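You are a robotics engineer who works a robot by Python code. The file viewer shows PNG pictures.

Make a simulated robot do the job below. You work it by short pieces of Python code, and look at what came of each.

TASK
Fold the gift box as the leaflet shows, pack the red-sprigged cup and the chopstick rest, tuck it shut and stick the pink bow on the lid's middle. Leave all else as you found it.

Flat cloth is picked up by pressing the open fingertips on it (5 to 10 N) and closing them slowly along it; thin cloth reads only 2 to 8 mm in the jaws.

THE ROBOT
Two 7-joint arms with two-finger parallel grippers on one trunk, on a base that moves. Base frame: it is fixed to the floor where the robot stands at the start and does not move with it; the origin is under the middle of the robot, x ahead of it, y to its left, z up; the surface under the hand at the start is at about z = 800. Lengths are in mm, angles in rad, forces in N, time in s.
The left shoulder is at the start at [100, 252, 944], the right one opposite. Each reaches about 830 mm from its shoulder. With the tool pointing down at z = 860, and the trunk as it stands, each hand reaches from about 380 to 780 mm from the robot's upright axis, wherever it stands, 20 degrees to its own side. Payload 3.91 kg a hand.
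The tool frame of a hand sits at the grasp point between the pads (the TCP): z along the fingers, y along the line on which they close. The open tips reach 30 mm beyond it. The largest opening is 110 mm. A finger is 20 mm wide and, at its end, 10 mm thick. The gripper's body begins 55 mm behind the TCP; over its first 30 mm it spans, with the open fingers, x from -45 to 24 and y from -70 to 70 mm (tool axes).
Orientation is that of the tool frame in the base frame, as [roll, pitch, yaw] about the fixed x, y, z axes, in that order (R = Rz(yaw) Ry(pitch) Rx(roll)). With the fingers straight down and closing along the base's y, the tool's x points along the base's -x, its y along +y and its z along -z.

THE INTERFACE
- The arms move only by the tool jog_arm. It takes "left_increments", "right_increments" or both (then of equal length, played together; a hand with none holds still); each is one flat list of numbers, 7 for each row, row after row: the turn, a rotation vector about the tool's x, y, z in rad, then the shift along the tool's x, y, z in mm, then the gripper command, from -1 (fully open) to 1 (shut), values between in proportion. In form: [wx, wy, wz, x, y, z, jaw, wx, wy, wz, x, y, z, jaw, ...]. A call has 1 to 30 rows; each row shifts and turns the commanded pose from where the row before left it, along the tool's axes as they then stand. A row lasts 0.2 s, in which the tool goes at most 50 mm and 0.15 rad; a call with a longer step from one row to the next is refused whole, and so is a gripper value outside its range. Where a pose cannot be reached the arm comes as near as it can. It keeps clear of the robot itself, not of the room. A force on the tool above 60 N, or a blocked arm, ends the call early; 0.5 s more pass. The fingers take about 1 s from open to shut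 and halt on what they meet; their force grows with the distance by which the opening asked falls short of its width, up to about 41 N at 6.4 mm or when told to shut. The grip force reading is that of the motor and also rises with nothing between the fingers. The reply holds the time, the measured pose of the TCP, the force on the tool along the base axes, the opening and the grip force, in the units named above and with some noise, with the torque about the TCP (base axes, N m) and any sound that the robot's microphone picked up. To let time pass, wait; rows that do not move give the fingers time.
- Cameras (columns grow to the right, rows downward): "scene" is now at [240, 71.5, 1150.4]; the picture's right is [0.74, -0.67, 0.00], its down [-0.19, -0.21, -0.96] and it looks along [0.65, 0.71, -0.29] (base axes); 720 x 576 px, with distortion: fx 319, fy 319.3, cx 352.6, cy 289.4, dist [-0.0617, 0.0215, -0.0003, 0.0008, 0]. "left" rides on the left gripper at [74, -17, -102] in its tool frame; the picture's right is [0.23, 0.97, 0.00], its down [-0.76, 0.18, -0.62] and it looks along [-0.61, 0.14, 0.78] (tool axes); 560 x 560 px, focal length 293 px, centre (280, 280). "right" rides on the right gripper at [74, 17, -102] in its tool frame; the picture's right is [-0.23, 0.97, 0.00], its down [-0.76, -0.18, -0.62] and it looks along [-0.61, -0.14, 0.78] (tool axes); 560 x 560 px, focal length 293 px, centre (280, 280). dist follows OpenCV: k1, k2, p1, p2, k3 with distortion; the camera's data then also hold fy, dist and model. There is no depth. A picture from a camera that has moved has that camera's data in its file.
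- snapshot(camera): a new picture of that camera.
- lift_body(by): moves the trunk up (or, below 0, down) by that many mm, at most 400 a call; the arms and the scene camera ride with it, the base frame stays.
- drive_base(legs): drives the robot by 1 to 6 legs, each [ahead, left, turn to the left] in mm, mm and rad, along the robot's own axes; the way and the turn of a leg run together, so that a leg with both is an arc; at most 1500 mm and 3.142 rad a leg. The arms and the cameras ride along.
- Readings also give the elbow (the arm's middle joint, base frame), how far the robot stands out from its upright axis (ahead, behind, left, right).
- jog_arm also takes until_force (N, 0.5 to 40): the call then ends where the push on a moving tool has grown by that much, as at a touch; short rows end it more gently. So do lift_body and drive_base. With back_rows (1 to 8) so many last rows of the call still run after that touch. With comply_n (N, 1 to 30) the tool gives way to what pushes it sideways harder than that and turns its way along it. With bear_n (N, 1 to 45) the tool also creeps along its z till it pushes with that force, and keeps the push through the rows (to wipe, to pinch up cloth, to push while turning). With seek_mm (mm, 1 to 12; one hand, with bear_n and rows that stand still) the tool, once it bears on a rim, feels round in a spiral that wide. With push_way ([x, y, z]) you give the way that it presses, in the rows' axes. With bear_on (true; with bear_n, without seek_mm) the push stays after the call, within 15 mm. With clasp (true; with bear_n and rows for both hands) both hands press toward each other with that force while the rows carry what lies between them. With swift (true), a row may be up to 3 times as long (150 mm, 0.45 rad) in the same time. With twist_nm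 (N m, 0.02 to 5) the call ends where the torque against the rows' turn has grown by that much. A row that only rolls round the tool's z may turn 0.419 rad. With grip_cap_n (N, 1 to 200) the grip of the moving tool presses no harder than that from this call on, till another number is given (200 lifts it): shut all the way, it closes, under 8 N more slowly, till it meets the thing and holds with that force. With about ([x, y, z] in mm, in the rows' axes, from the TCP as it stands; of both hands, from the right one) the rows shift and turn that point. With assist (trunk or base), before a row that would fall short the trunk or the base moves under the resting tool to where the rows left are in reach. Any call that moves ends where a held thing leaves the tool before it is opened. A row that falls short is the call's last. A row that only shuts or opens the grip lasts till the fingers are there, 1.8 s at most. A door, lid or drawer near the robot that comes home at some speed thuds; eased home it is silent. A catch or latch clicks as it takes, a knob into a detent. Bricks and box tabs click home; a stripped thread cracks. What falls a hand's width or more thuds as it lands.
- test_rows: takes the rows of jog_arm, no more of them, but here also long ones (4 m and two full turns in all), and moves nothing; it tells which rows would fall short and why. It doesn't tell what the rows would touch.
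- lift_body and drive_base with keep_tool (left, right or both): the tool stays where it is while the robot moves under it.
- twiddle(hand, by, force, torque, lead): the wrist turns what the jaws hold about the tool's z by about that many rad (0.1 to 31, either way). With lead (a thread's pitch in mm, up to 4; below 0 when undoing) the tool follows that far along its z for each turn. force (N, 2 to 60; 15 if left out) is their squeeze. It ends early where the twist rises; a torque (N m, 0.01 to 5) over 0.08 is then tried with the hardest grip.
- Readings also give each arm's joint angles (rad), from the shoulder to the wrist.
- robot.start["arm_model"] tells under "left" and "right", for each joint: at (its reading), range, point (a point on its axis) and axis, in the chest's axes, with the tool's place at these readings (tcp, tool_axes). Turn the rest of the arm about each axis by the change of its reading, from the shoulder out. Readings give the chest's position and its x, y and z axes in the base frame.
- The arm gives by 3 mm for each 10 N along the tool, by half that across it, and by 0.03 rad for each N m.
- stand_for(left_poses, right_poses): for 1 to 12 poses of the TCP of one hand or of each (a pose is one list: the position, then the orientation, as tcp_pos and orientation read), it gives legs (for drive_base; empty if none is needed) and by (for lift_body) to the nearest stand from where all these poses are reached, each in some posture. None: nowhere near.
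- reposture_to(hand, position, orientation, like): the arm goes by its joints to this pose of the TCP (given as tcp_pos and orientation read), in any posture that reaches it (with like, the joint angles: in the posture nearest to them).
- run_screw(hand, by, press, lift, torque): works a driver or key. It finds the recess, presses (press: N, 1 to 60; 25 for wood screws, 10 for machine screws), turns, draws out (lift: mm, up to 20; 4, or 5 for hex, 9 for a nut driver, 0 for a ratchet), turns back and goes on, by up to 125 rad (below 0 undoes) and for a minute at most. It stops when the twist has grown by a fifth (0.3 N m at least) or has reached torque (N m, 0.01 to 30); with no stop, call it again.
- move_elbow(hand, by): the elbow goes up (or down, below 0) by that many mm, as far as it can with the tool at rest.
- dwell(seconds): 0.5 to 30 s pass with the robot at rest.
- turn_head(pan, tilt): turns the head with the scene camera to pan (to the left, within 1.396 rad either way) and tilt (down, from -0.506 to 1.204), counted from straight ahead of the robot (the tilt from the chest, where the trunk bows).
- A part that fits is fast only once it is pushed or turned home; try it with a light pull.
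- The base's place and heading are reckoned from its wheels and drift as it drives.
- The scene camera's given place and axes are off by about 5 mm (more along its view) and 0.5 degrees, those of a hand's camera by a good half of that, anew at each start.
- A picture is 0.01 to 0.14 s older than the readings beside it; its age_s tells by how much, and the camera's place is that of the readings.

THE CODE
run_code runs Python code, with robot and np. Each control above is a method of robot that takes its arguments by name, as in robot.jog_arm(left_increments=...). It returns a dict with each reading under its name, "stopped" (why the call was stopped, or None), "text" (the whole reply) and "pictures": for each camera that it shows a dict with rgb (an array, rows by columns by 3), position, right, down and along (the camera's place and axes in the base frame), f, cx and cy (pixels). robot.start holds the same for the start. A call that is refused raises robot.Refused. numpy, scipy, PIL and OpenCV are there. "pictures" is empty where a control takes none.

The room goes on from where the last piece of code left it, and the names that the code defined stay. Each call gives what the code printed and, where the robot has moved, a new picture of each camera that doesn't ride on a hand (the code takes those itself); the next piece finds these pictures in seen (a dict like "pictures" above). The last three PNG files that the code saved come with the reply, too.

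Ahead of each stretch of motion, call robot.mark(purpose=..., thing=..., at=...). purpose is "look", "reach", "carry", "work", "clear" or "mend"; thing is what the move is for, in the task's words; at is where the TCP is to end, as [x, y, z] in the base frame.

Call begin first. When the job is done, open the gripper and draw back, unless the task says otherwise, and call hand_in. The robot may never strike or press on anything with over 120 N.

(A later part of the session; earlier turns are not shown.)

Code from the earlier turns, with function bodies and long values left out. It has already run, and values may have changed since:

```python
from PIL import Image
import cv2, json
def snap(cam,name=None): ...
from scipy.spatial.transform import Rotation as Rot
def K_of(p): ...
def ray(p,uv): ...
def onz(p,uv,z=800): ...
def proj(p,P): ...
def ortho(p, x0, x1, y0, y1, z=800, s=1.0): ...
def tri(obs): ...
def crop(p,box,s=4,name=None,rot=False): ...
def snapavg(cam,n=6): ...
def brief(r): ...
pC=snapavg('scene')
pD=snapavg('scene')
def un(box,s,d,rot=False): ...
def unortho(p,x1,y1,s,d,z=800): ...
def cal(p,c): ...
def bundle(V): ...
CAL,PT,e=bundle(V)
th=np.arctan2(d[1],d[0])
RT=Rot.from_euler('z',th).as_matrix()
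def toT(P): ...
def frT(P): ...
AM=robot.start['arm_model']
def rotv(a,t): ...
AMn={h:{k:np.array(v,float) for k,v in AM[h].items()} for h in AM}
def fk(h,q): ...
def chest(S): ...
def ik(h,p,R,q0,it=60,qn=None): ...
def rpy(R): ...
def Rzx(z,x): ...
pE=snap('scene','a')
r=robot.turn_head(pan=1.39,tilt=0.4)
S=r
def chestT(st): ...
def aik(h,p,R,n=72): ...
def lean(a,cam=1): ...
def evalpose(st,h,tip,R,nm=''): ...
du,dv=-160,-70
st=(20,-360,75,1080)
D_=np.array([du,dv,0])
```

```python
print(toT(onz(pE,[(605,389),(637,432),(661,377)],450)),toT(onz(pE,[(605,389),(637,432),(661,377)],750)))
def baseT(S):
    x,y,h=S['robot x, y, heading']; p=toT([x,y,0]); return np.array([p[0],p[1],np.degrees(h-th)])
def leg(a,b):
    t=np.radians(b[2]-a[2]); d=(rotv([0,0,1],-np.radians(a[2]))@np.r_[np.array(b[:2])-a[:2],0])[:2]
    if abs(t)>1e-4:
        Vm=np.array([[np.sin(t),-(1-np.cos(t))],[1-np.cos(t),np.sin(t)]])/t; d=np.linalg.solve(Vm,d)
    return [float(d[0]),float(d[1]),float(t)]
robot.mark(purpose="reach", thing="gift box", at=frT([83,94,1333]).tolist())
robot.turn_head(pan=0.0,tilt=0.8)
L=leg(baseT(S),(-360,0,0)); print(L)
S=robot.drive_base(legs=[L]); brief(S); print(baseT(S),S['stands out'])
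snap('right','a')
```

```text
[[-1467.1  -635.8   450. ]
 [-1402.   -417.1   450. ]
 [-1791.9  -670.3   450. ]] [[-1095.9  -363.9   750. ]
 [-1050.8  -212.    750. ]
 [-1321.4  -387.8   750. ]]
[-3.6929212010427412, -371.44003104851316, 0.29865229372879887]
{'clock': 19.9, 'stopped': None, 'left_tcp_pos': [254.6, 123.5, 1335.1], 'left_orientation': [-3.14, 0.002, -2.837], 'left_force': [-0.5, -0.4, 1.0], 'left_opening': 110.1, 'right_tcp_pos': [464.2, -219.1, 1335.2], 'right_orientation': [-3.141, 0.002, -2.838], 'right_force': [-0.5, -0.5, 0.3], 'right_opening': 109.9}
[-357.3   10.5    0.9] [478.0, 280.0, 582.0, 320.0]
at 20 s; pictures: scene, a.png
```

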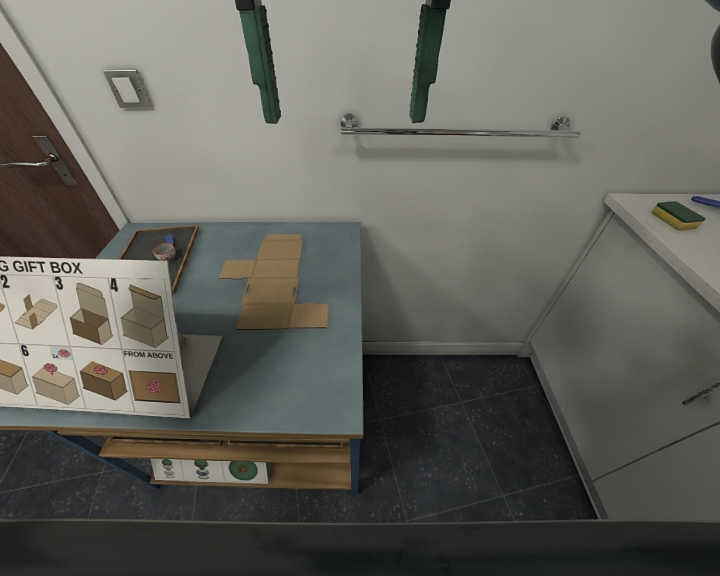

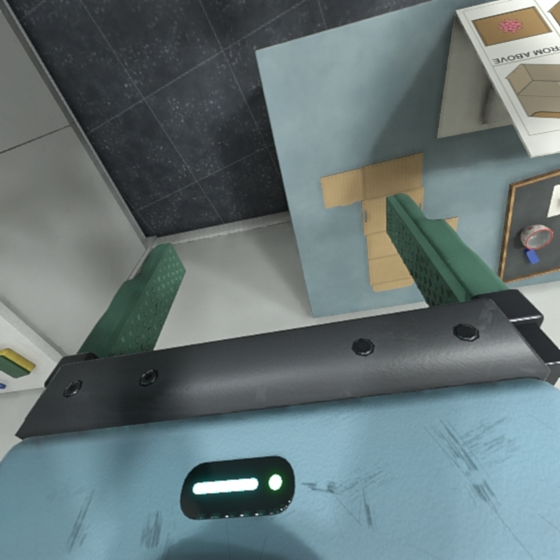

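```python
pG=snapavg('scene',3); pr2=snapavg('right',3); pl2=snapavg('left',3)
print('rail',toT(tri([(pG,(341,131)),(pD,(72,214)),(pC,(534,169))])[0]),toT(tri([(pD,(263,142)),(pG,(580,134))])[0]))
a=baseT(S); b=(-262,-262,43); c=(35,-340,82)
S=robot.drive_base(legs=[leg(a,b),leg(np.array(b),c)]); brief(S); print(baseT(S),S['stands out'])
if not S['stopped']:
    pH=snapavg('scene'); pr3=snapavg('right'); pl3=snapavg('left')
    S=robot.lift_body(by=-150); print(S['text'])
    pI=snapavg('scene'); pr4=snapavg('right'); pl4=snapavg('left')
    crop(pH,(0,0,720,576),2,'a'); crop(pr4,(0,0,560,560),2,'b')
```

```text
rail [ 633.3   47.1 1107.3] [ 659.1 -584.4 1098.1]
{'clock': 26.0, 'stopped': None, 'left_tcp_pos': [85.2, -311.4, 1333.1], 'left_orientation': [-3.14, 0.001, -1.411], 'left_force': [0.0, 0.3, 0.1], 'left_opening': 110.1, 'right_tcp_pos': [455.6, -153.7, 1335.1], 'right_orientation': [-3.14, 0.003, -1.413], 'right_force': [0.3, -0.1, 0.1], 'right_opening': 109.9}
[  39.4 -344.8   82.1] [478.0, 280.0, 582.0, 319.0]
clock: 28.4
left_tcp_pos: [86.3, -312.0, 1184.7]
left_orientation: [-3.141, 0.006, -1.409]
left_force: [-0.8, -0.8, -0.2]
left_torque: [0.03, -0.03, -0.01]
left_opening: 110.1
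left_grip_force: 0.0
left_joint angles: [0.716, 2.162, 0.447, 1.866, 2.349, -1.88, 0.518]
left_elbow: [4.5, -585.8, 1261.4]
right_tcp_pos: [458.2, -153.4, 1185.1]
right_orientation: [-3.142, 0.008, -1.411]
right_force: [0.1, 0.9, 0.1]
right_torque: [-0.03, 0.02, -0.04]
right_opening: 109.9
right_grip_force: 0.2
right_joint angles: [2.644, 0.105, -1.25, 1.342, -1.122, 2.011, -1.719]
right_elbow: [728.0, -176.1, 1232.0]
trunk travel left (down, up): [-325.0, 190.0]
robot x, y, heading: [534.3, -579.5, 1.73]
stands out: [478.0, 312.0, 601.0, 331.0]
chest position: [522.2, -518.3, 1073.0]
chest axes: [[-0.1348, 0.8349, -0.5336], [-0.9872, -0.1593, 0.0], [-0.0851, 0.5268, 0.8457]]
head pan, tilt: [0.0, 0.799]
at 28 s; pictures: scene, a.png, b.png
```

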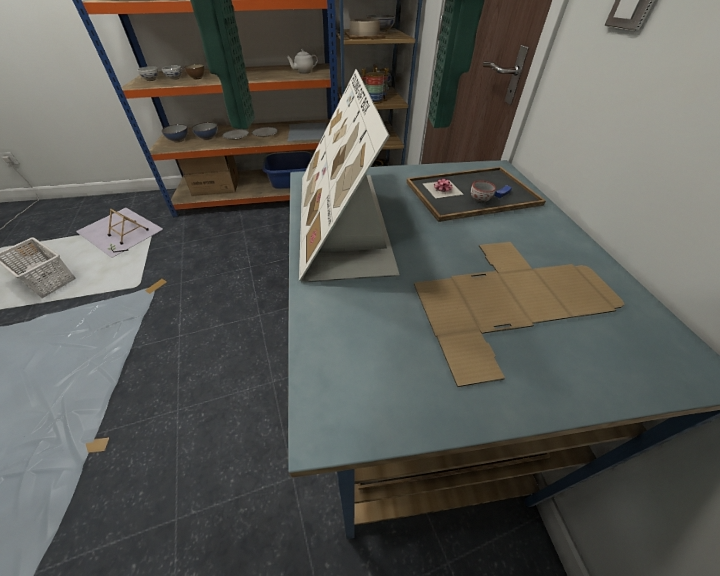

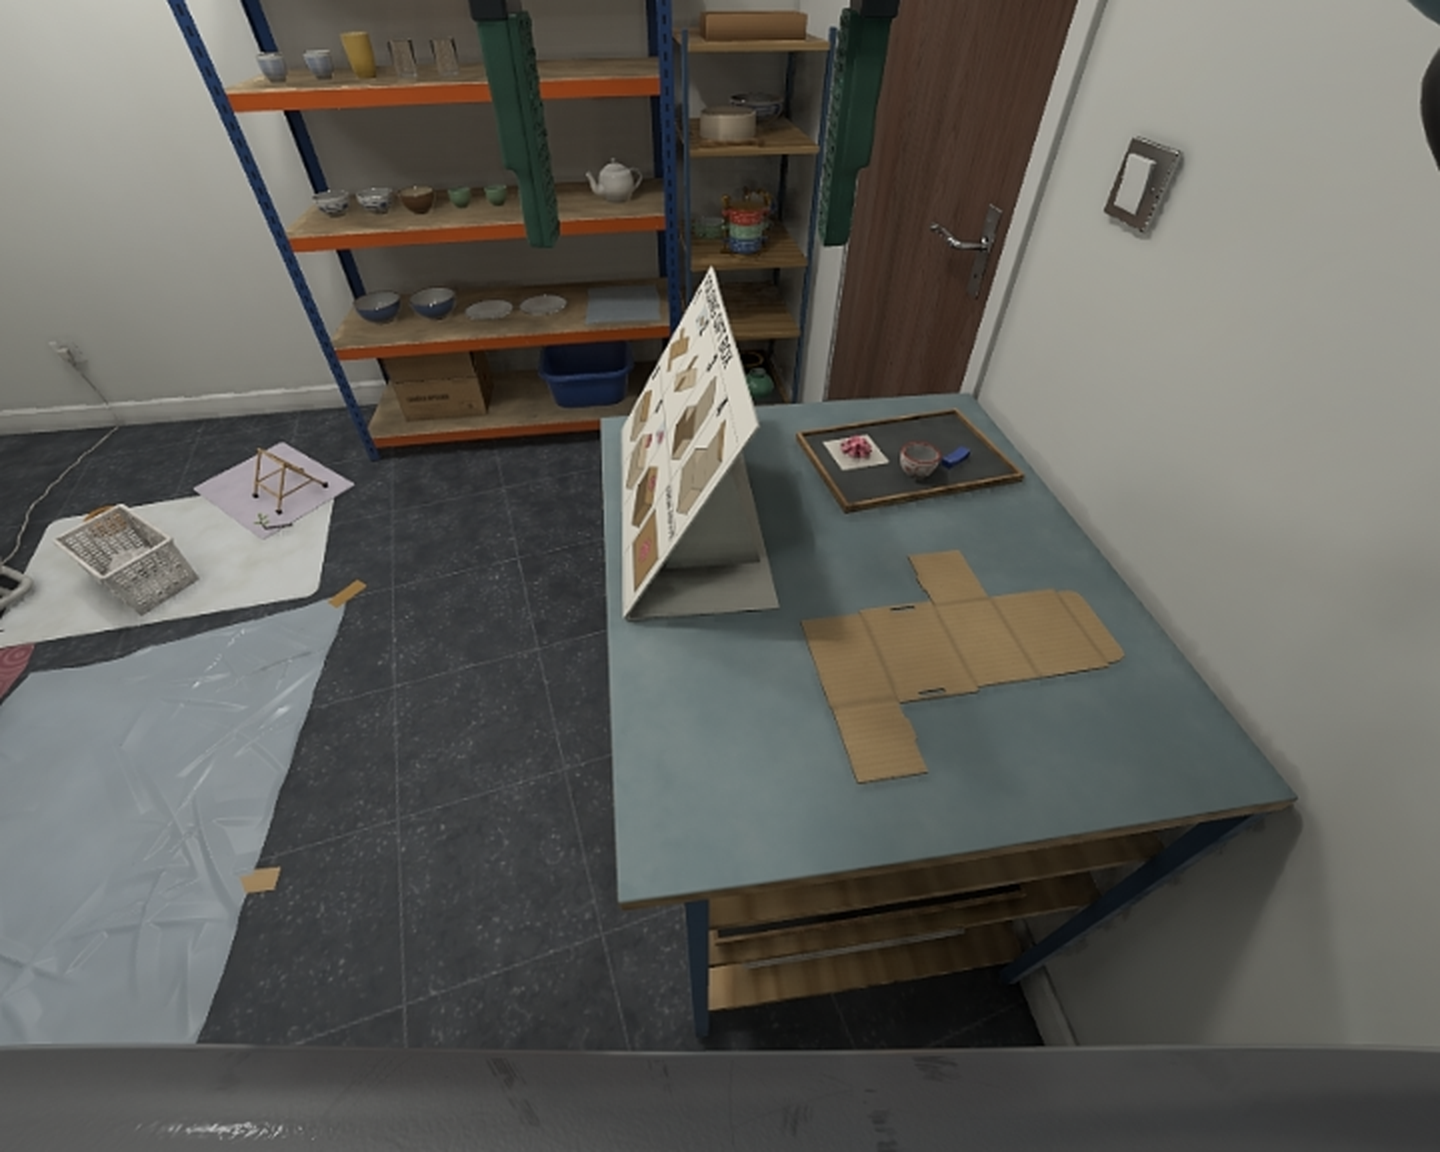

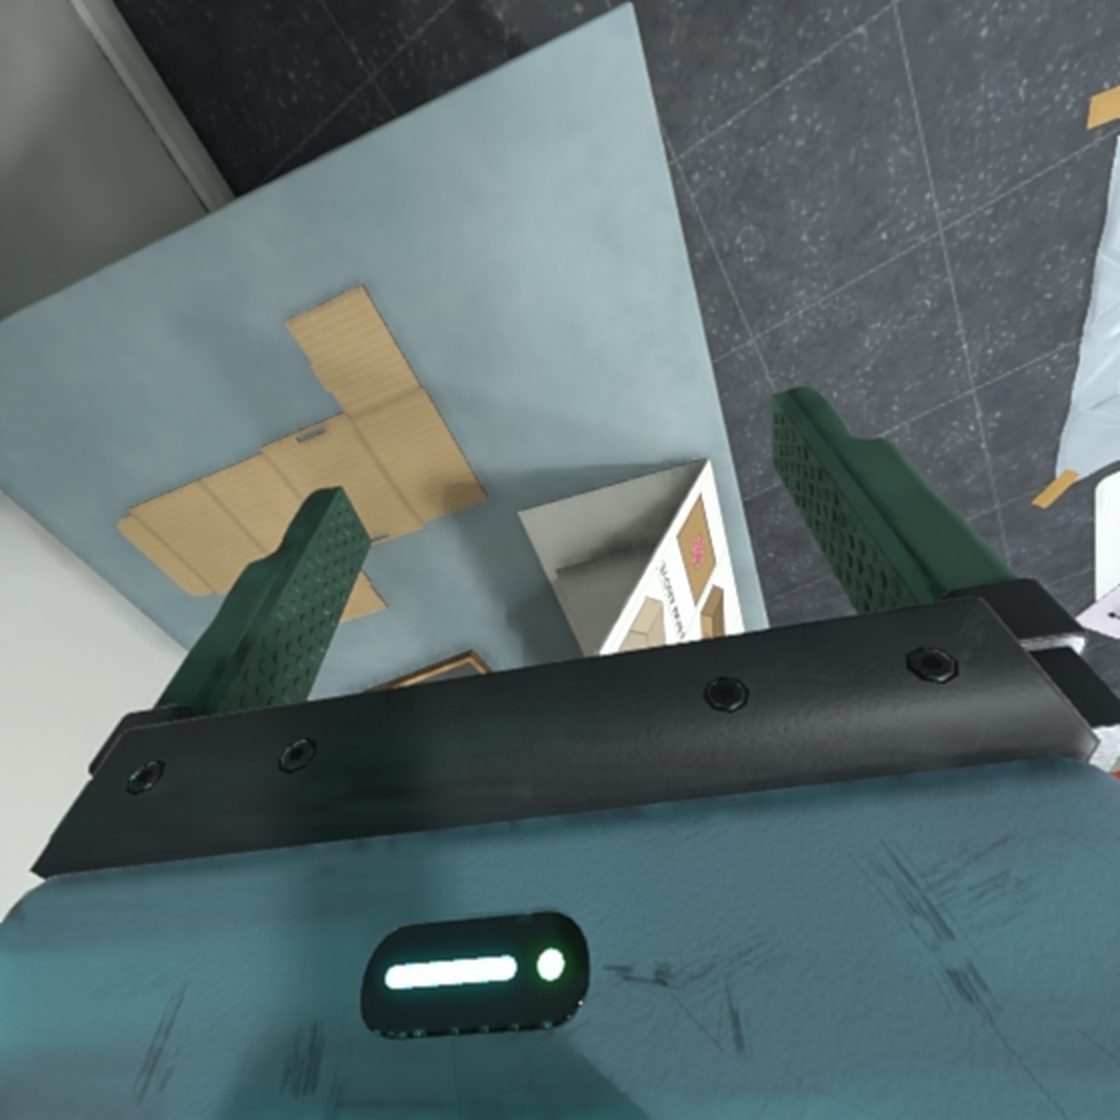

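```python
from PIL import ImageDraw
def T(p,cam):
    q=cal(p,CAL[cam]); q['position']=toT(q['position'])
    for k in('right','down','along'): q[k]=np.array(q[k])@RT
    return q
def top(q,u0,u1,v0,v1,z=803,s=3.0,grid=20,name=None):
    us=np.arange(u0,u1,1/s); vs=np.arange(v1,v0,-1/s); U,Vv=np.meshgrid(us,vs)
    uv=proj(q,np.c_[U.ravel(),Vv.ravel(),np.full(U.size,z)]).astype(np.float32)
    im=Image.fromarray(cv2.remap(q['rgb'],uv[:,0].reshape(U.shape),uv[:,1].reshape(U.shape),cv2.INTER_CUBIC)); d=ImageDraw.Draw(im)
    if grid:
        for u in range(int(np.ceil(u0/grid))*grid,int(u1),grid):
            d.text(((u-u0)*s+2,0),str(u),fill=(255,255,0))
            for v in range(int(np.ceil(v0/grid))*grid,int(v1),grid):
                x,y=(u-u0)*s,(v1-v)*s; d.line([x-2,y,x+2,y],fill=(255,255,0)); d.line([x,y-2,x,y+2],fill=(255,255,0)); d.text((0,y),str(v),fill=(255,255,0))
    if name: im.save(name+'.png')
    return im
c1=onz(cal(pH,CAL['scene']),[(618/2-.5,902/2-.5),(1296/2-.5,798/2-.5),(600/2-.5,419/2-.5)],800); print(toT(c1))
c2=onz(cal(pr4,CAL['right']),[(633/2-.5,3/2-.5),(0,320/2-.5),(767/2,622/2)],800); print(toT(c2))
top(T(pI,'scene'),180,640,40,420,name='a');top(T(pr4,'right'),180,640,40,420,name='b')
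```

```text
[[  5.1  -8.3 800. ]
 [680.1 -12.2 800. ]
 [  8.1 781.9 800. ]]
[[  4.7  -5.5 800. ]
 [533.  -10.8 800. ]
 [  9.4 564.1 800. ]]
at 28 s; pictures: a.png, b.png
```

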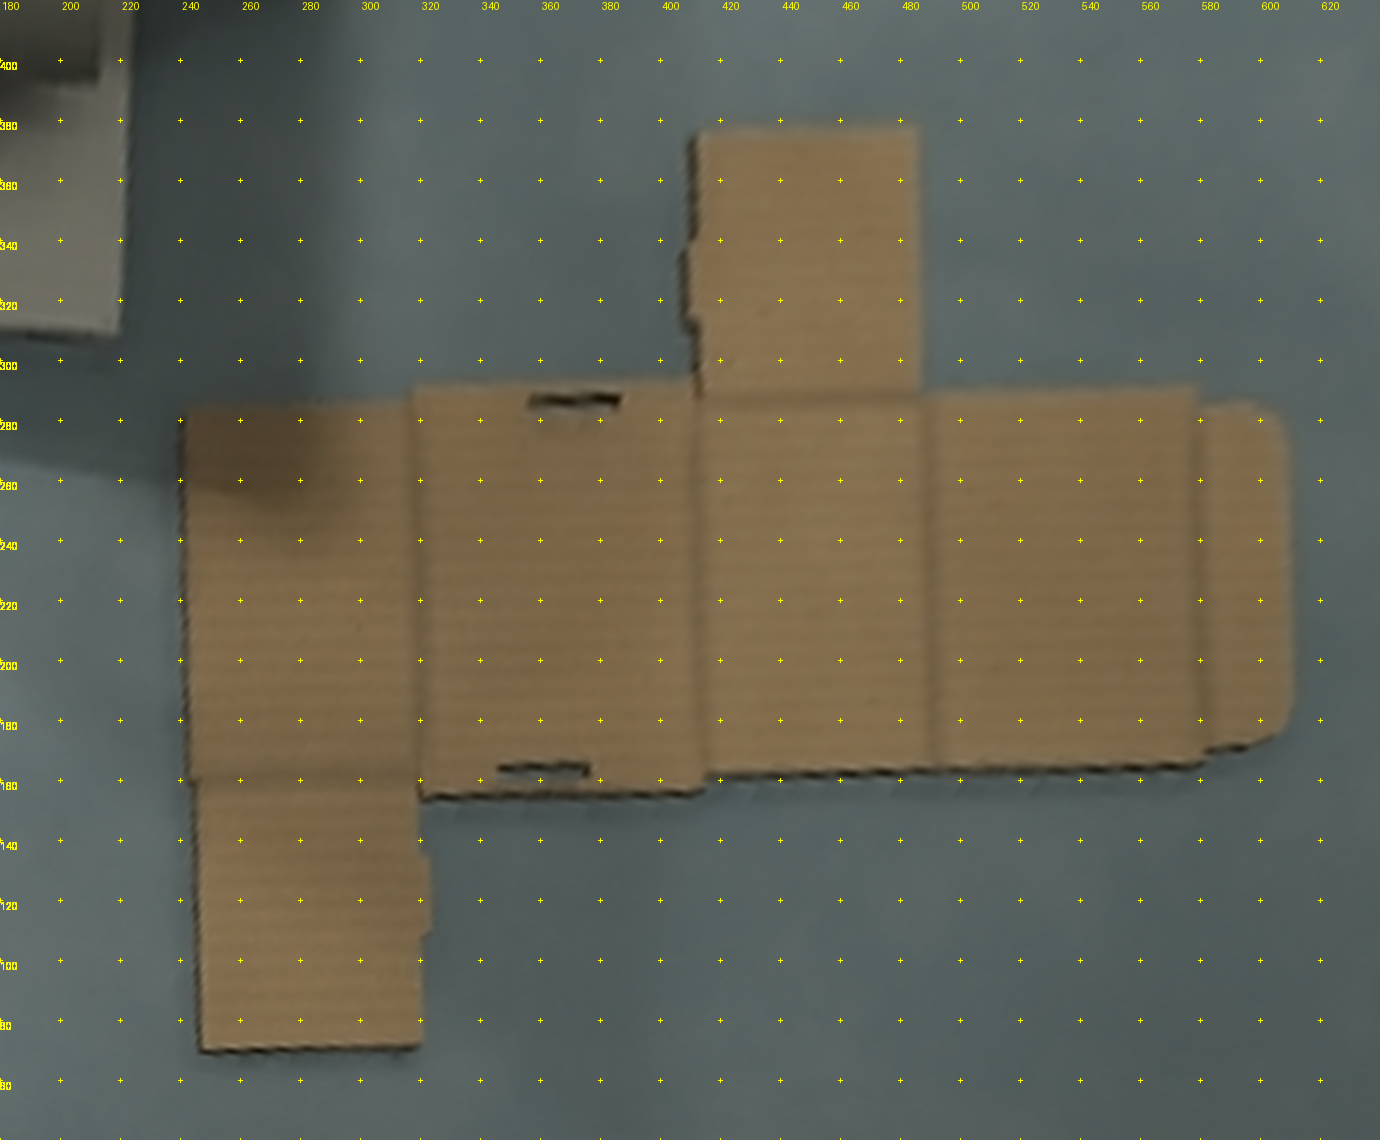

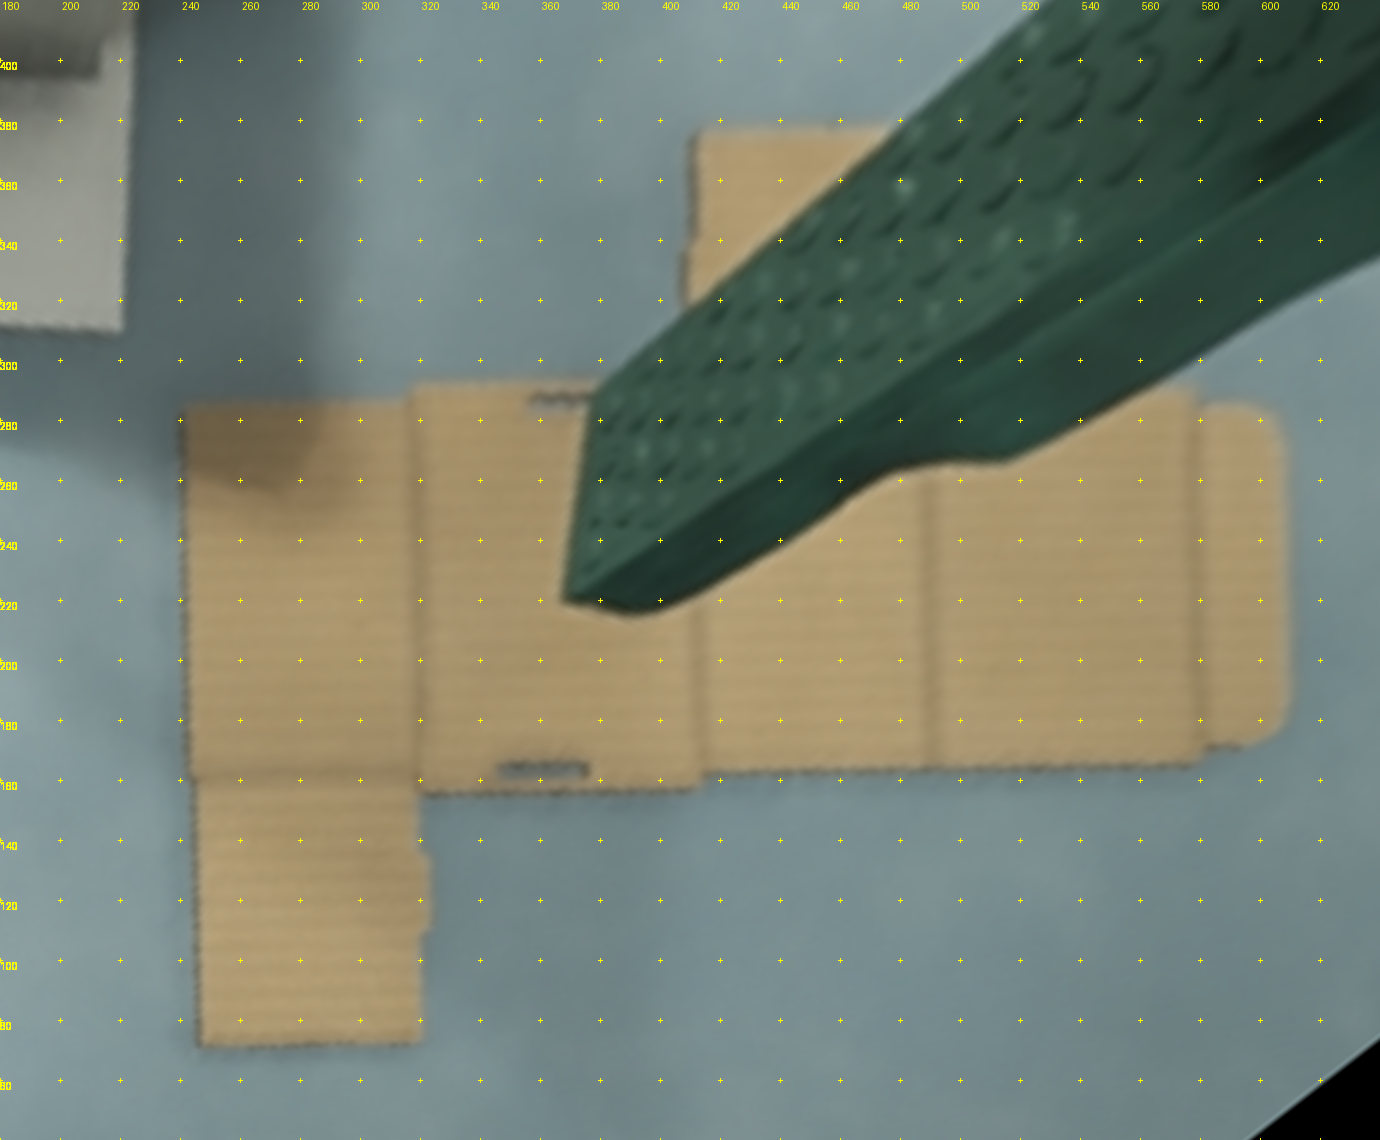

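```python
from scipy.spatial.transform import Slerp
def pose(h,S_=None):
    S_=S_ or S
    return toT(S_[h+'_tcp_pos']), RT.T@Rot.from_euler('xyz',S_[h+'_orientation']).as_matrix()
def tipof(h):
    p,R=pose(h); return p+30*R[:,2]
def chestS():
    cp,cR=chest(S); return toT(cp),RT.T@cR
def Rz(a): return rotv([0,0,1],np.radians(a))
def Ru(a): return rotv([1,0,0],np.radians(a))
def Rv(a): return rotv([0,1,0],np.radians(a))
def tp(tip,R): return (np.array(tip,float)-30*R[:,2],R)
def jaw(w): return float(np.clip(1-2*w/110,-1,1))
CMD={h:pose(h) for h in('left','right')}; JAW={'left':110,'right':110}
def sync(h): CMD[h]=pose(h)
def report():
    print('t',S['clock'],'stopped',S['stopped'],[l for l in S['text'].split('\n') if l.split(':')[0] not in robot.start])
    for h in('left','right'):
        p,R=pose(h); e=Rot.from_matrix(R@CMD[h][1].T).as_rotvec()
        print(h[0],'tip',p+30*R[:,2],'err',p-CMD[h][0],np.degrees(e),'F',np.array(S[h+'_force'])@RT,'M',np.round(np.array(S[h+'_torque'])@RT,2).tolist(),'open',S[h+'_opening'],S[h+'_grip_force'],'elb',toT(S[h+'_elbow']).round(),'q',np.round(S[h+'_joint angles'],2).tolist())
def path(h,way,n=None,v=35,w=0.11,ease=True,start=None,j0=None):
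    """way: list of (p,R,opening); smooth rows through them"""
    P=[(start or CMD[h])[0]]+[x[0] for x in way]; Rs=[(start or CMD[h])[1]]+[x[1] for x in way]; J=[JAW[h] if j0 is None else j0]+[x[2] for x in way]
    c=[0]
    for i in range(len(way)):
        c.append(c[-1]+max(np.linalg.norm(P[i+1]-P[i])/v,Rot.from_matrix(Rs[i].T@Rs[i+1]).magnitude()/w,1e-3))
    if n is None: n=max(1,int(np.ceil(c[-1])))
    s=np.arange(1,n+1)/n
    if ease and n>3: s=s-0.3*np.sin(2*np.pi*s)/(2*np.pi)
    s=np.clip(s*c[-1],0,c[-1]); sl=Slerp(c,Rot.from_matrix(Rs)); P=np.array(P)
    return [(np.array([np.interp(t,c,P[:,k]) for k in range(3)]),sl(t).as_matrix(),float(np.interp(t,c,J))) for t in s]
def rows(h,ps):
    p0,R0=CMD[h]; out=[]
    for p,R,j in ps:
        out+=list(Rot.from_matrix(R0.T@R).as_rotvec())+list(R0.T@(p-p0))+[jaw(j)]; p0,R0=p,R
    return [float(x) for x in out]
def test(left=None,right=None):
    a={h+'_increments':rows(h,ps) for h,ps in(('left',left),('right',right)) if ps}
    t=robot.test_rows(**a)['text']; print('test:',t); return 'every row is in reach' in t and 'short' not in t
def go(left=None,right=None,quiet=False,**kw):
    global S
    d={h:ps for h,ps in(('left',left),('right',right)) if ps}
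    S=robot.jog_arm(**{h+'_increments':rows(h,ps) for h,ps in d.items()},**kw)
    for h,ps in d.items(): CMD[h]=ps[-1][:2]; JAW[h]=ps[-1][2]
    if not quiet or S['stopped']: report()
    return S
def mark(purpose,thing,p): robot.mark(purpose=purpose,thing=thing,at=[float(x) for x in frT(p)])
def simq(h,ps,every=3):
    cp,cR=chestS(); q=np.array(S[h+'_joint angles'])
    for i,(p,R,j) in enumerate(ps):
        q,e=ik(h,cR.T@(p-cp),cR.T@R,q)
        if i%every==0 or i==len(ps)-1: print(i,np.round(q,2).tolist(),round(e,3),'E',(cR@fk(h,q)[2][3]+cp).round(),'W',(p-190*R[:,2]).round())
RP=Rz(20)@lean(-50,1)
cp,cR=chestS()
pre=tp([60,80,960],RP)
sol=[(q,cR@e+cp) for q,e in aik('left',cR.T@(pre[0]-cp),cR.T@RP,24) if q[5]>0]
for q,e in sol: print(np.round(q,2).tolist(),e.round())
q1=min(sol,key=lambda s:abs(s[1][2]-1080))[0]; q0=np.array(S['left_joint angles'])
for t in np.linspace(0,1,11):
    p,R,P,A=fk('left',q0+(q1-q0)*t); print(round(t,1),(cR@p+cp).round(),(cR@R[:,2]).round(1),(cR@P[3]+cp).round())
```

```text
[1.23, 0.21, -0.38, 2.44, -2.14, 1.88, 0.16] [-229.    0.  823.]
[1.34, 0.43, -0.53, 2.44, -2.05, 1.67, 0.29] [-291.   20.  861.]
[1.5, 0.62, -0.72, 2.44, -1.98, 1.44, 0.4] [-343.   32.  914.]
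[1.74, 0.77, -0.98, 2.44, -1.94, 1.2, 0.5] [-381.   38.  979.]
[2.06, 0.87, -1.33, 2.44, -1.92, 0.97, 0.6] [-402.   35. 1051.]
[-1.09, 2.27, 1.81, 2.44, -1.92, 0.97, 0.6] [-402.   35. 1051.]
[2.43, 0.88, -1.73, 2.44, -1.93, 0.73, 0.72] [-406.   25. 1126.]
[-0.71, 2.26, 1.41, 2.44, -1.93, 0.73, 0.72] [-406.   25. 1126.]
[2.76, 0.8, -2.09, 2.44, -2.0, 0.49, 0.89] [-391.    8. 1198.]
[-0.38, 2.34, 1.05, 2.44, -2.0, 0.49, 0.89] [-391.    8. 1198.]
[-0.13, 2.49, 0.77, 2.44, -2.27, 0.28, 1.25] [-359.  -15. 1262.]
0.0 [-310.   43. 1186.] [ 0.  0. -1.] [-468. -198. 1260.]
0.1 [-370.  118. 1163.] [-0.1  0.4 -0.9] [-495. -207. 1220.]
0.2 [-413.  183. 1162.] [-0.2  0.7 -0.7] [-514. -207. 1176.]
0.3 [-417.  232. 1180.] [-0.2  0.9 -0.3] [-526. -195. 1133.]
0.4 [-373.  258. 1205.] [-0.  1.  0.] [-529. -174. 1094.]
0.5 [-286.  253. 1222.] [0.3 0.9 0.3] [-524. -145. 1061.]
0.6 [-177.  214. 1216.] [0.6 0.7 0.4] [-511. -110. 1037.]
0.7 [ -75.  152. 1175.] [0.9 0.4 0.3] [-492.  -71. 1024.]
0.8 [  -4.   93. 1105.] [ 1.   0.1 -0.1] [-467.  -32. 1022.]
0.9 [  30.   64. 1030.] [ 0.9  0.1 -0.4] [-436.    4. 1032.]
1.0 [ 39.  72. 979.] [ 0.7  0.3 -0.6] [-402.   35. 1051.]
at 28 s; pictures: none, as the robot has not moved
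```

```python
w=tp([240,120,1090],lean(40,-1))
ps=path('right',[(*w,110)],w=0.11); simq('right',ps); 
if test(right=ps):
    mark('reach','gift box side flap',w[0]); go(right=ps)
```

```text
0 [2.63, 0.14, -1.25, 1.37, -1.1, 1.99, -1.66] 0.0 E [ 357.  -17. 1228.] W [ 105.   89. 1372.]
3 [2.57, 0.26, -1.25, 1.43, -1.04, 1.93, -1.46] 0.0 E [ 396.  -17. 1210.] W [ 155.  108. 1357.]
6 [2.5, 0.43, -1.25, 1.51, -0.97, 1.82, -1.2] 0.0 E [ 450.  -28. 1183.] W [ 227.  125. 1331.]
9 [2.42, 0.62, -1.25, 1.59, -0.92, 1.67, -0.96] 0.0 E [ 503.  -53. 1154.] W [ 302.  130. 1299.]
12 [2.37, 0.76, -1.26, 1.65, -0.89, 1.55, -0.79] 0.0 E [ 539.  -80. 1133.] W [ 356.  125. 1272.]
14 [2.35, 0.83, -1.26, 1.68, -0.88, 1.48, -0.7] 0.0 E [ 555.  -96. 1123.] W [ 381.  120. 1259.]
test: every row is in reach
t 31.9 stopped None ["right joints allow a turn about the tool's z of: [4.014, -2.443]"]
l tip [-309.9   43.6 1153. ] err [ 0.3  1.2 -1.7] [-0.1  0.  -0.1] F [-0.3 -0.   0.6] M [0.01, 0.03, 0.01] open 110.1 0.0 elb [-469. -195. 1261.] q [0.71, 2.16, 0.45, 1.86, 2.35, -1.88, 0.52]
r tip [ 240.4  121.  1089. ] err [ 0.3  1.1 -1. ] [-0.1 -0.2 -0. ] F [-0.3  0.1  0.4] M [0.03, -0.01, -0.01] open 109.9 0.0 elb [ 556.  -98. 1131.] q [2.4, 0.84, -1.35, 1.68, -0.85, 1.46, -0.73]
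at 32 s; pictures: scene
```

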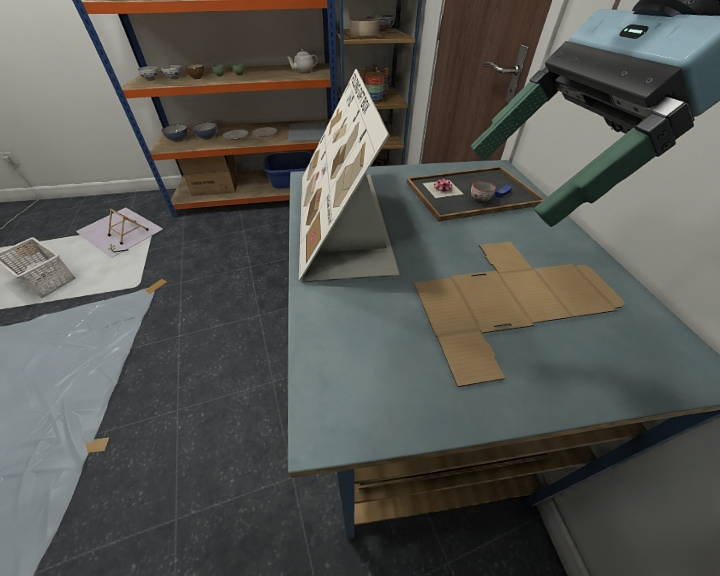

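```python
print(S['stands out'])
cp,cR=chestS()
pre=tp([110,90,930],RP)
sol=[(q,cR@e+cp) for q,e in aik('left',cR.T@(pre[0]-cp),cR.T@RP,36) if q[5]>0 and q[1]<1.5]
q1=min(sol,key=lambda s:abs(s[1][2]-1110))[0]; print(np.round(q1,2).tolist())
mark('reach','gift box',pre[0])
try:
    S=robot.reposture_to(hand='left',position=[float(x) for x in frT(pre[0])],orientation=rpy(RT@RP),like=[float(x) for x in q1])
    CMD['left']=pre; report()
    ps=path('left',[(*tp([300,195,860],RP),75),(*tp([348,222,819],RP),70)]); simq('left',ps); test(left=ps)
except robot.Refused as e: print(e)
```

```text
[566.0, 312.0, 601.0, 553.0]
[2.31, 0.7, -1.71, 2.35, -2.11, 0.76, 0.85]
t 39.5 stopped None []
l tip [109.6  90.  929.7] err [-0.5 -0.1 -0.4] [ 0.2 -0.2  0.1] F [-0.3 -0.2 -0.2] M [-0.01, 0.0, 0.01] open 110.1 0.0 elb [-354.   65. 1083.] q [2.22, 0.71, -1.63, 2.35, -2.11, 0.82, 0.8]
r tip [ 240.3  121.  1089.1] err [ 0.2  1.  -0.8] [-0.1 -0.2 -0.1] F [ 0.2 -0.3 -0.4] M [-0.03, 0.01, 0.02] open 109.9 0.1 elb [ 553.  -99. 1132.] q [2.4, 0.84, -1.34, 1.68, -0.85, 1.46, -0.73]
0 [2.2, 0.64, -1.64, 2.28, -2.13, 0.81, 0.8] 0.0 E [-335.   74. 1080.] W [ -28.   43. 1064.]
3 [2.14, 0.38, -1.67, 1.93, -2.15, 0.74, 0.74] 0.0 E [-250.   99. 1061.] W [  57.   91. 1032.]
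6 [2.08, 0.07, -1.71, 1.44, -2.01, 0.61, 0.53] 0.0 E [-148.   98. 1039.] W [153. 144. 991.]
8 [2.02, -0.07, -1.73, 1.18, -1.9, 0.54, 0.36] 0.0 E [-103.   86. 1019.] W [190. 164. 960.]
test: every row is in reach
at 40 s; pictures: scene
```

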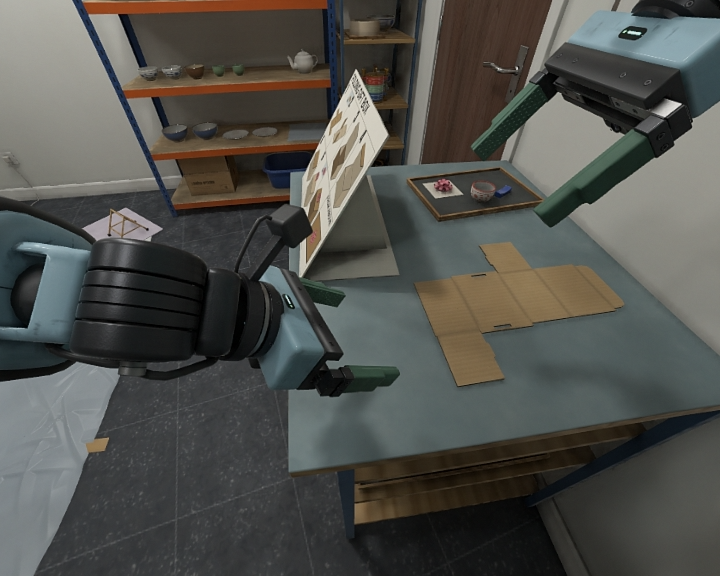

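```python
mark('reach','gift box bottom panel',tp([348,222,810],RP)[0])
go(left=ps)
pl5=snapavg('left',4)
ps=path('left',[(*tp([348,222,805],RP),70)],n=10,ease=False)
go(left=ps,until_force=4)
crop(pl5,(0,0,560,560),2,'a',True)
```

```text
t 41.9 stopped None ["left joints allow a turn about the tool's z of: [3.491, -3.142]"]
l tip [348.  221.2 820.7] err [-0.1 -0.7  1.7] [-0.1 -0.  -0.3] F [ 0.4 -0.4  0.6] M [-0.02, 0.02, -0.01] open 69.8 0.0 elb [-103.   87. 1016.] q [2.01, -0.07, -1.72, 1.18, -1.89, 0.55, 0.35]
r tip [ 240.   120.9 1088.9] err [-0.1  1.  -1. ] [-0.1 -0.4  0.1] F [0.4 0.4 0.9] M [0.03, -0.01, -0.04] open 109.9 0.1 elb [ 557.  -99. 1131.] q [2.4, 0.84, -1.34, 1.68, -0.85, 1.46, -0.73]
t 44.2 stopped stopped in row 9 (left hand): the force on the tool changed by as much as was asked; the commanded pose now lies on the row's line, as far along as the tool got ["left joints allow a turn about the tool's z of: [3.491, -3.142]", "stopped in row 9 (left hand): the force on the tool changed by as much as was asked; the commanded pose now lies on the row's line, as far along as the tool got"]
l tip [348.2 222.9 811.3] err [0.3 0.9 6.3] [0.  0.2 0. ] F [ 0.4  0.3 -0.5] M [0.0, 0.01, -0.03] open 69.8 0.0 elb [-104.   84. 1011.] q [2.0, -0.08, -1.73, 1.17, -1.9, 0.53, 0.34]
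r tip [ 240.3  120.9 1088.8] err [ 0.2  0.9 -1.1] [-0.  -0.3  0. ] F [ 0.  -0.6  0.4] M [-0.03, -0.0, 0.0] open 109.9 0.1 elb [ 557.  -99. 1131.] q [2.4, 0.84, -1.34, 1.68, -0.85, 1.46, -0.73]
at 44 s; pictures: scene, a.png
```

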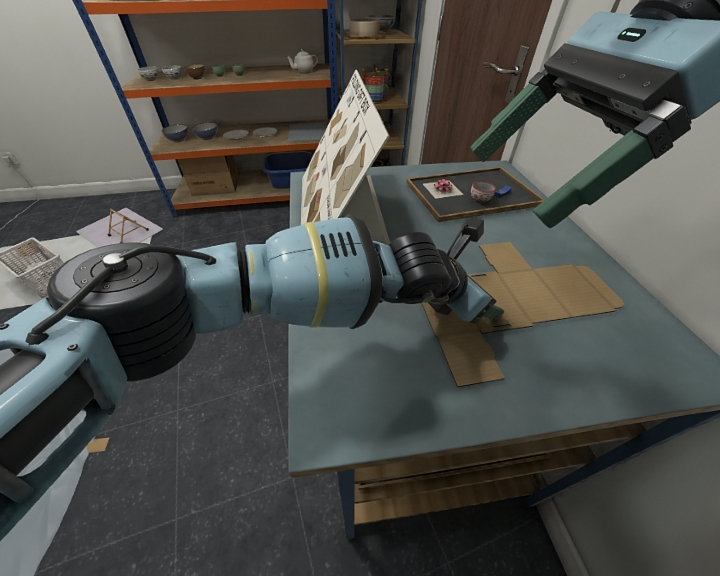

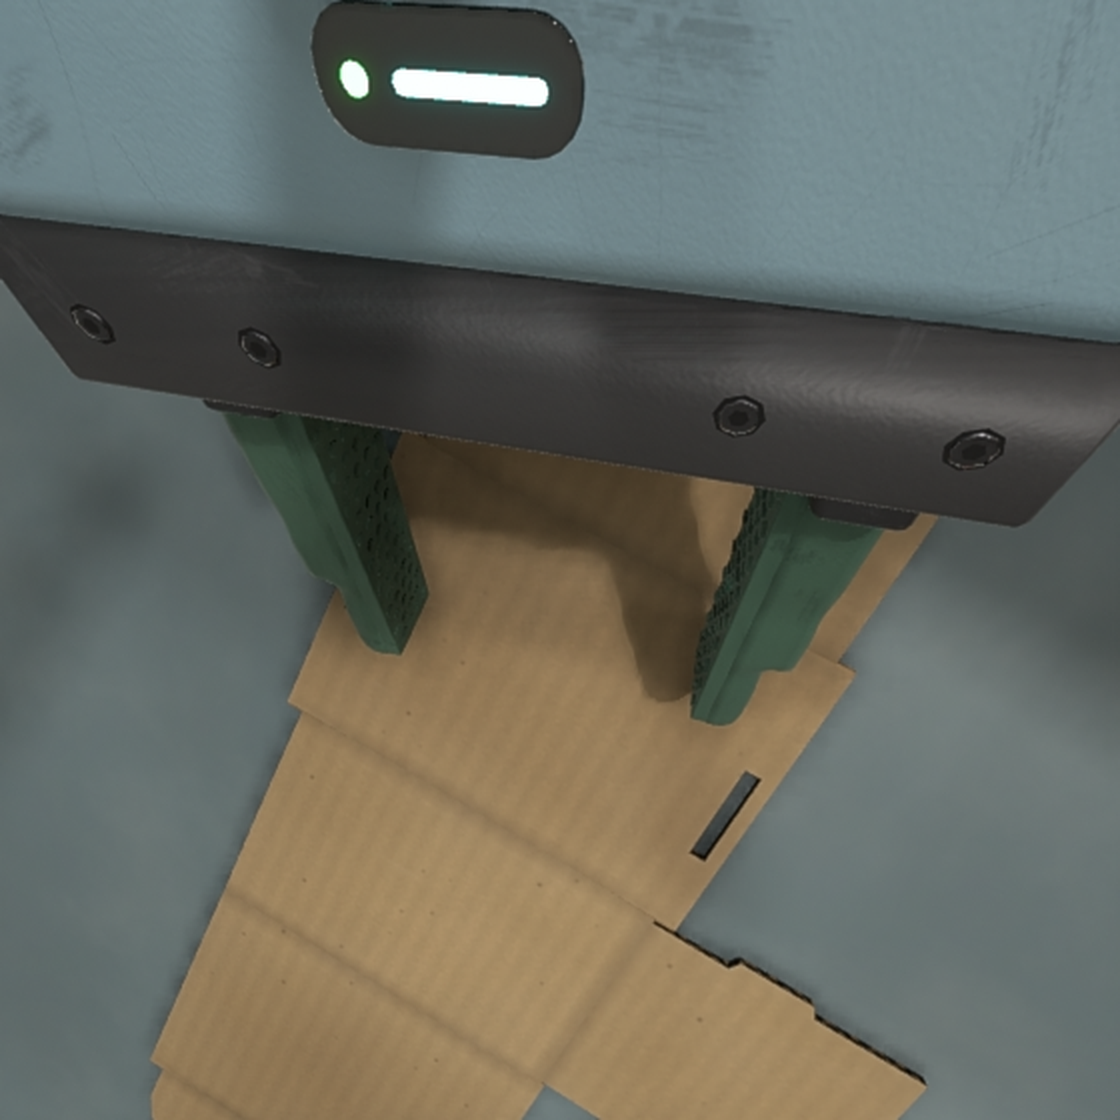

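```python
CMD['left']=tp([348,222,811],RP)
c0=np.array([366,224.3,0]); c1=np.array([170,135,0]); Rr=Rz(-1.4)
tip1=c1+Rr@(np.array([348,222,809.3])-c0); RP2=Rr@RP
ps=[(*tp([348,222,809.3],RP),70)]*3+path('left',[(*tp(tip1,RP2),70)],n=16,start=tp([348,222,809.3],RP))
simq('left',ps,6)
def down(h): return [float(x) for x in CMD[h][1].T@[0,0,-1]]
mark('carry','gift box blank',ps[-1][0])
go(left=ps,bear_n=7,push_way=down('left'))
qs=T(snapavg('scene',4),'scene'); ql=T(snapavg('left',4),'left'); qr=T(snapavg('right',4),'right')
top(qs,0,460,-40,340,name='a');top(ql,100,400,40,300,s=4.5,name='b')
```

```text
0 [1.99, -0.07, -1.73, 1.17, -1.92, 0.53, 0.35] 0.0 E [-102.   84. 1012.] W [190. 164. 951.]
6 [2.0, 0.07, -1.74, 1.4, -2.07, 0.56, 0.52] 0.0 E [-148.   95. 1014.] W [150. 147. 951.]
12 [1.98, 0.35, -1.73, 1.81, -2.28, 0.63, 0.68] 0.0 E [-243.   96. 1008.] W [ 60. 108. 951.]
18 [1.96, 0.56, -1.74, 2.06, -2.36, 0.66, 0.72] 0.0 E [-311.   79. 1006.] W [ -8.  79. 951.]
t 48.5 stopped None ["left joints allow a turn about the tool's z of: [4.538, -3.491]"]
l tip [153.7 135.  807.8] err [ 1.5  1.6 -1.9] [ 0.3 -1.   0.2] F [6.1 3.2 6.7] M [0.07, -0.31, 0.07] open 69.8 0.0 elb [-317.   74.  985.] q [1.88, 0.57, -1.67, 2.05, -2.37, 0.68, 0.67]
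r tip [ 240.8  120.8 1088.7] err [ 0.7  0.8 -1.2] [-0.  -0.3  0. ] F [-1.   0.9  0.2] M [0.03, 0.0, 0.03] open 109.9 0.0 elb [ 557.  -99. 1131.] q [2.4, 0.84, -1.34, 1.68, -0.85, 1.46, -0.73]
at 49 s; pictures: scene, a.png, b.png
```

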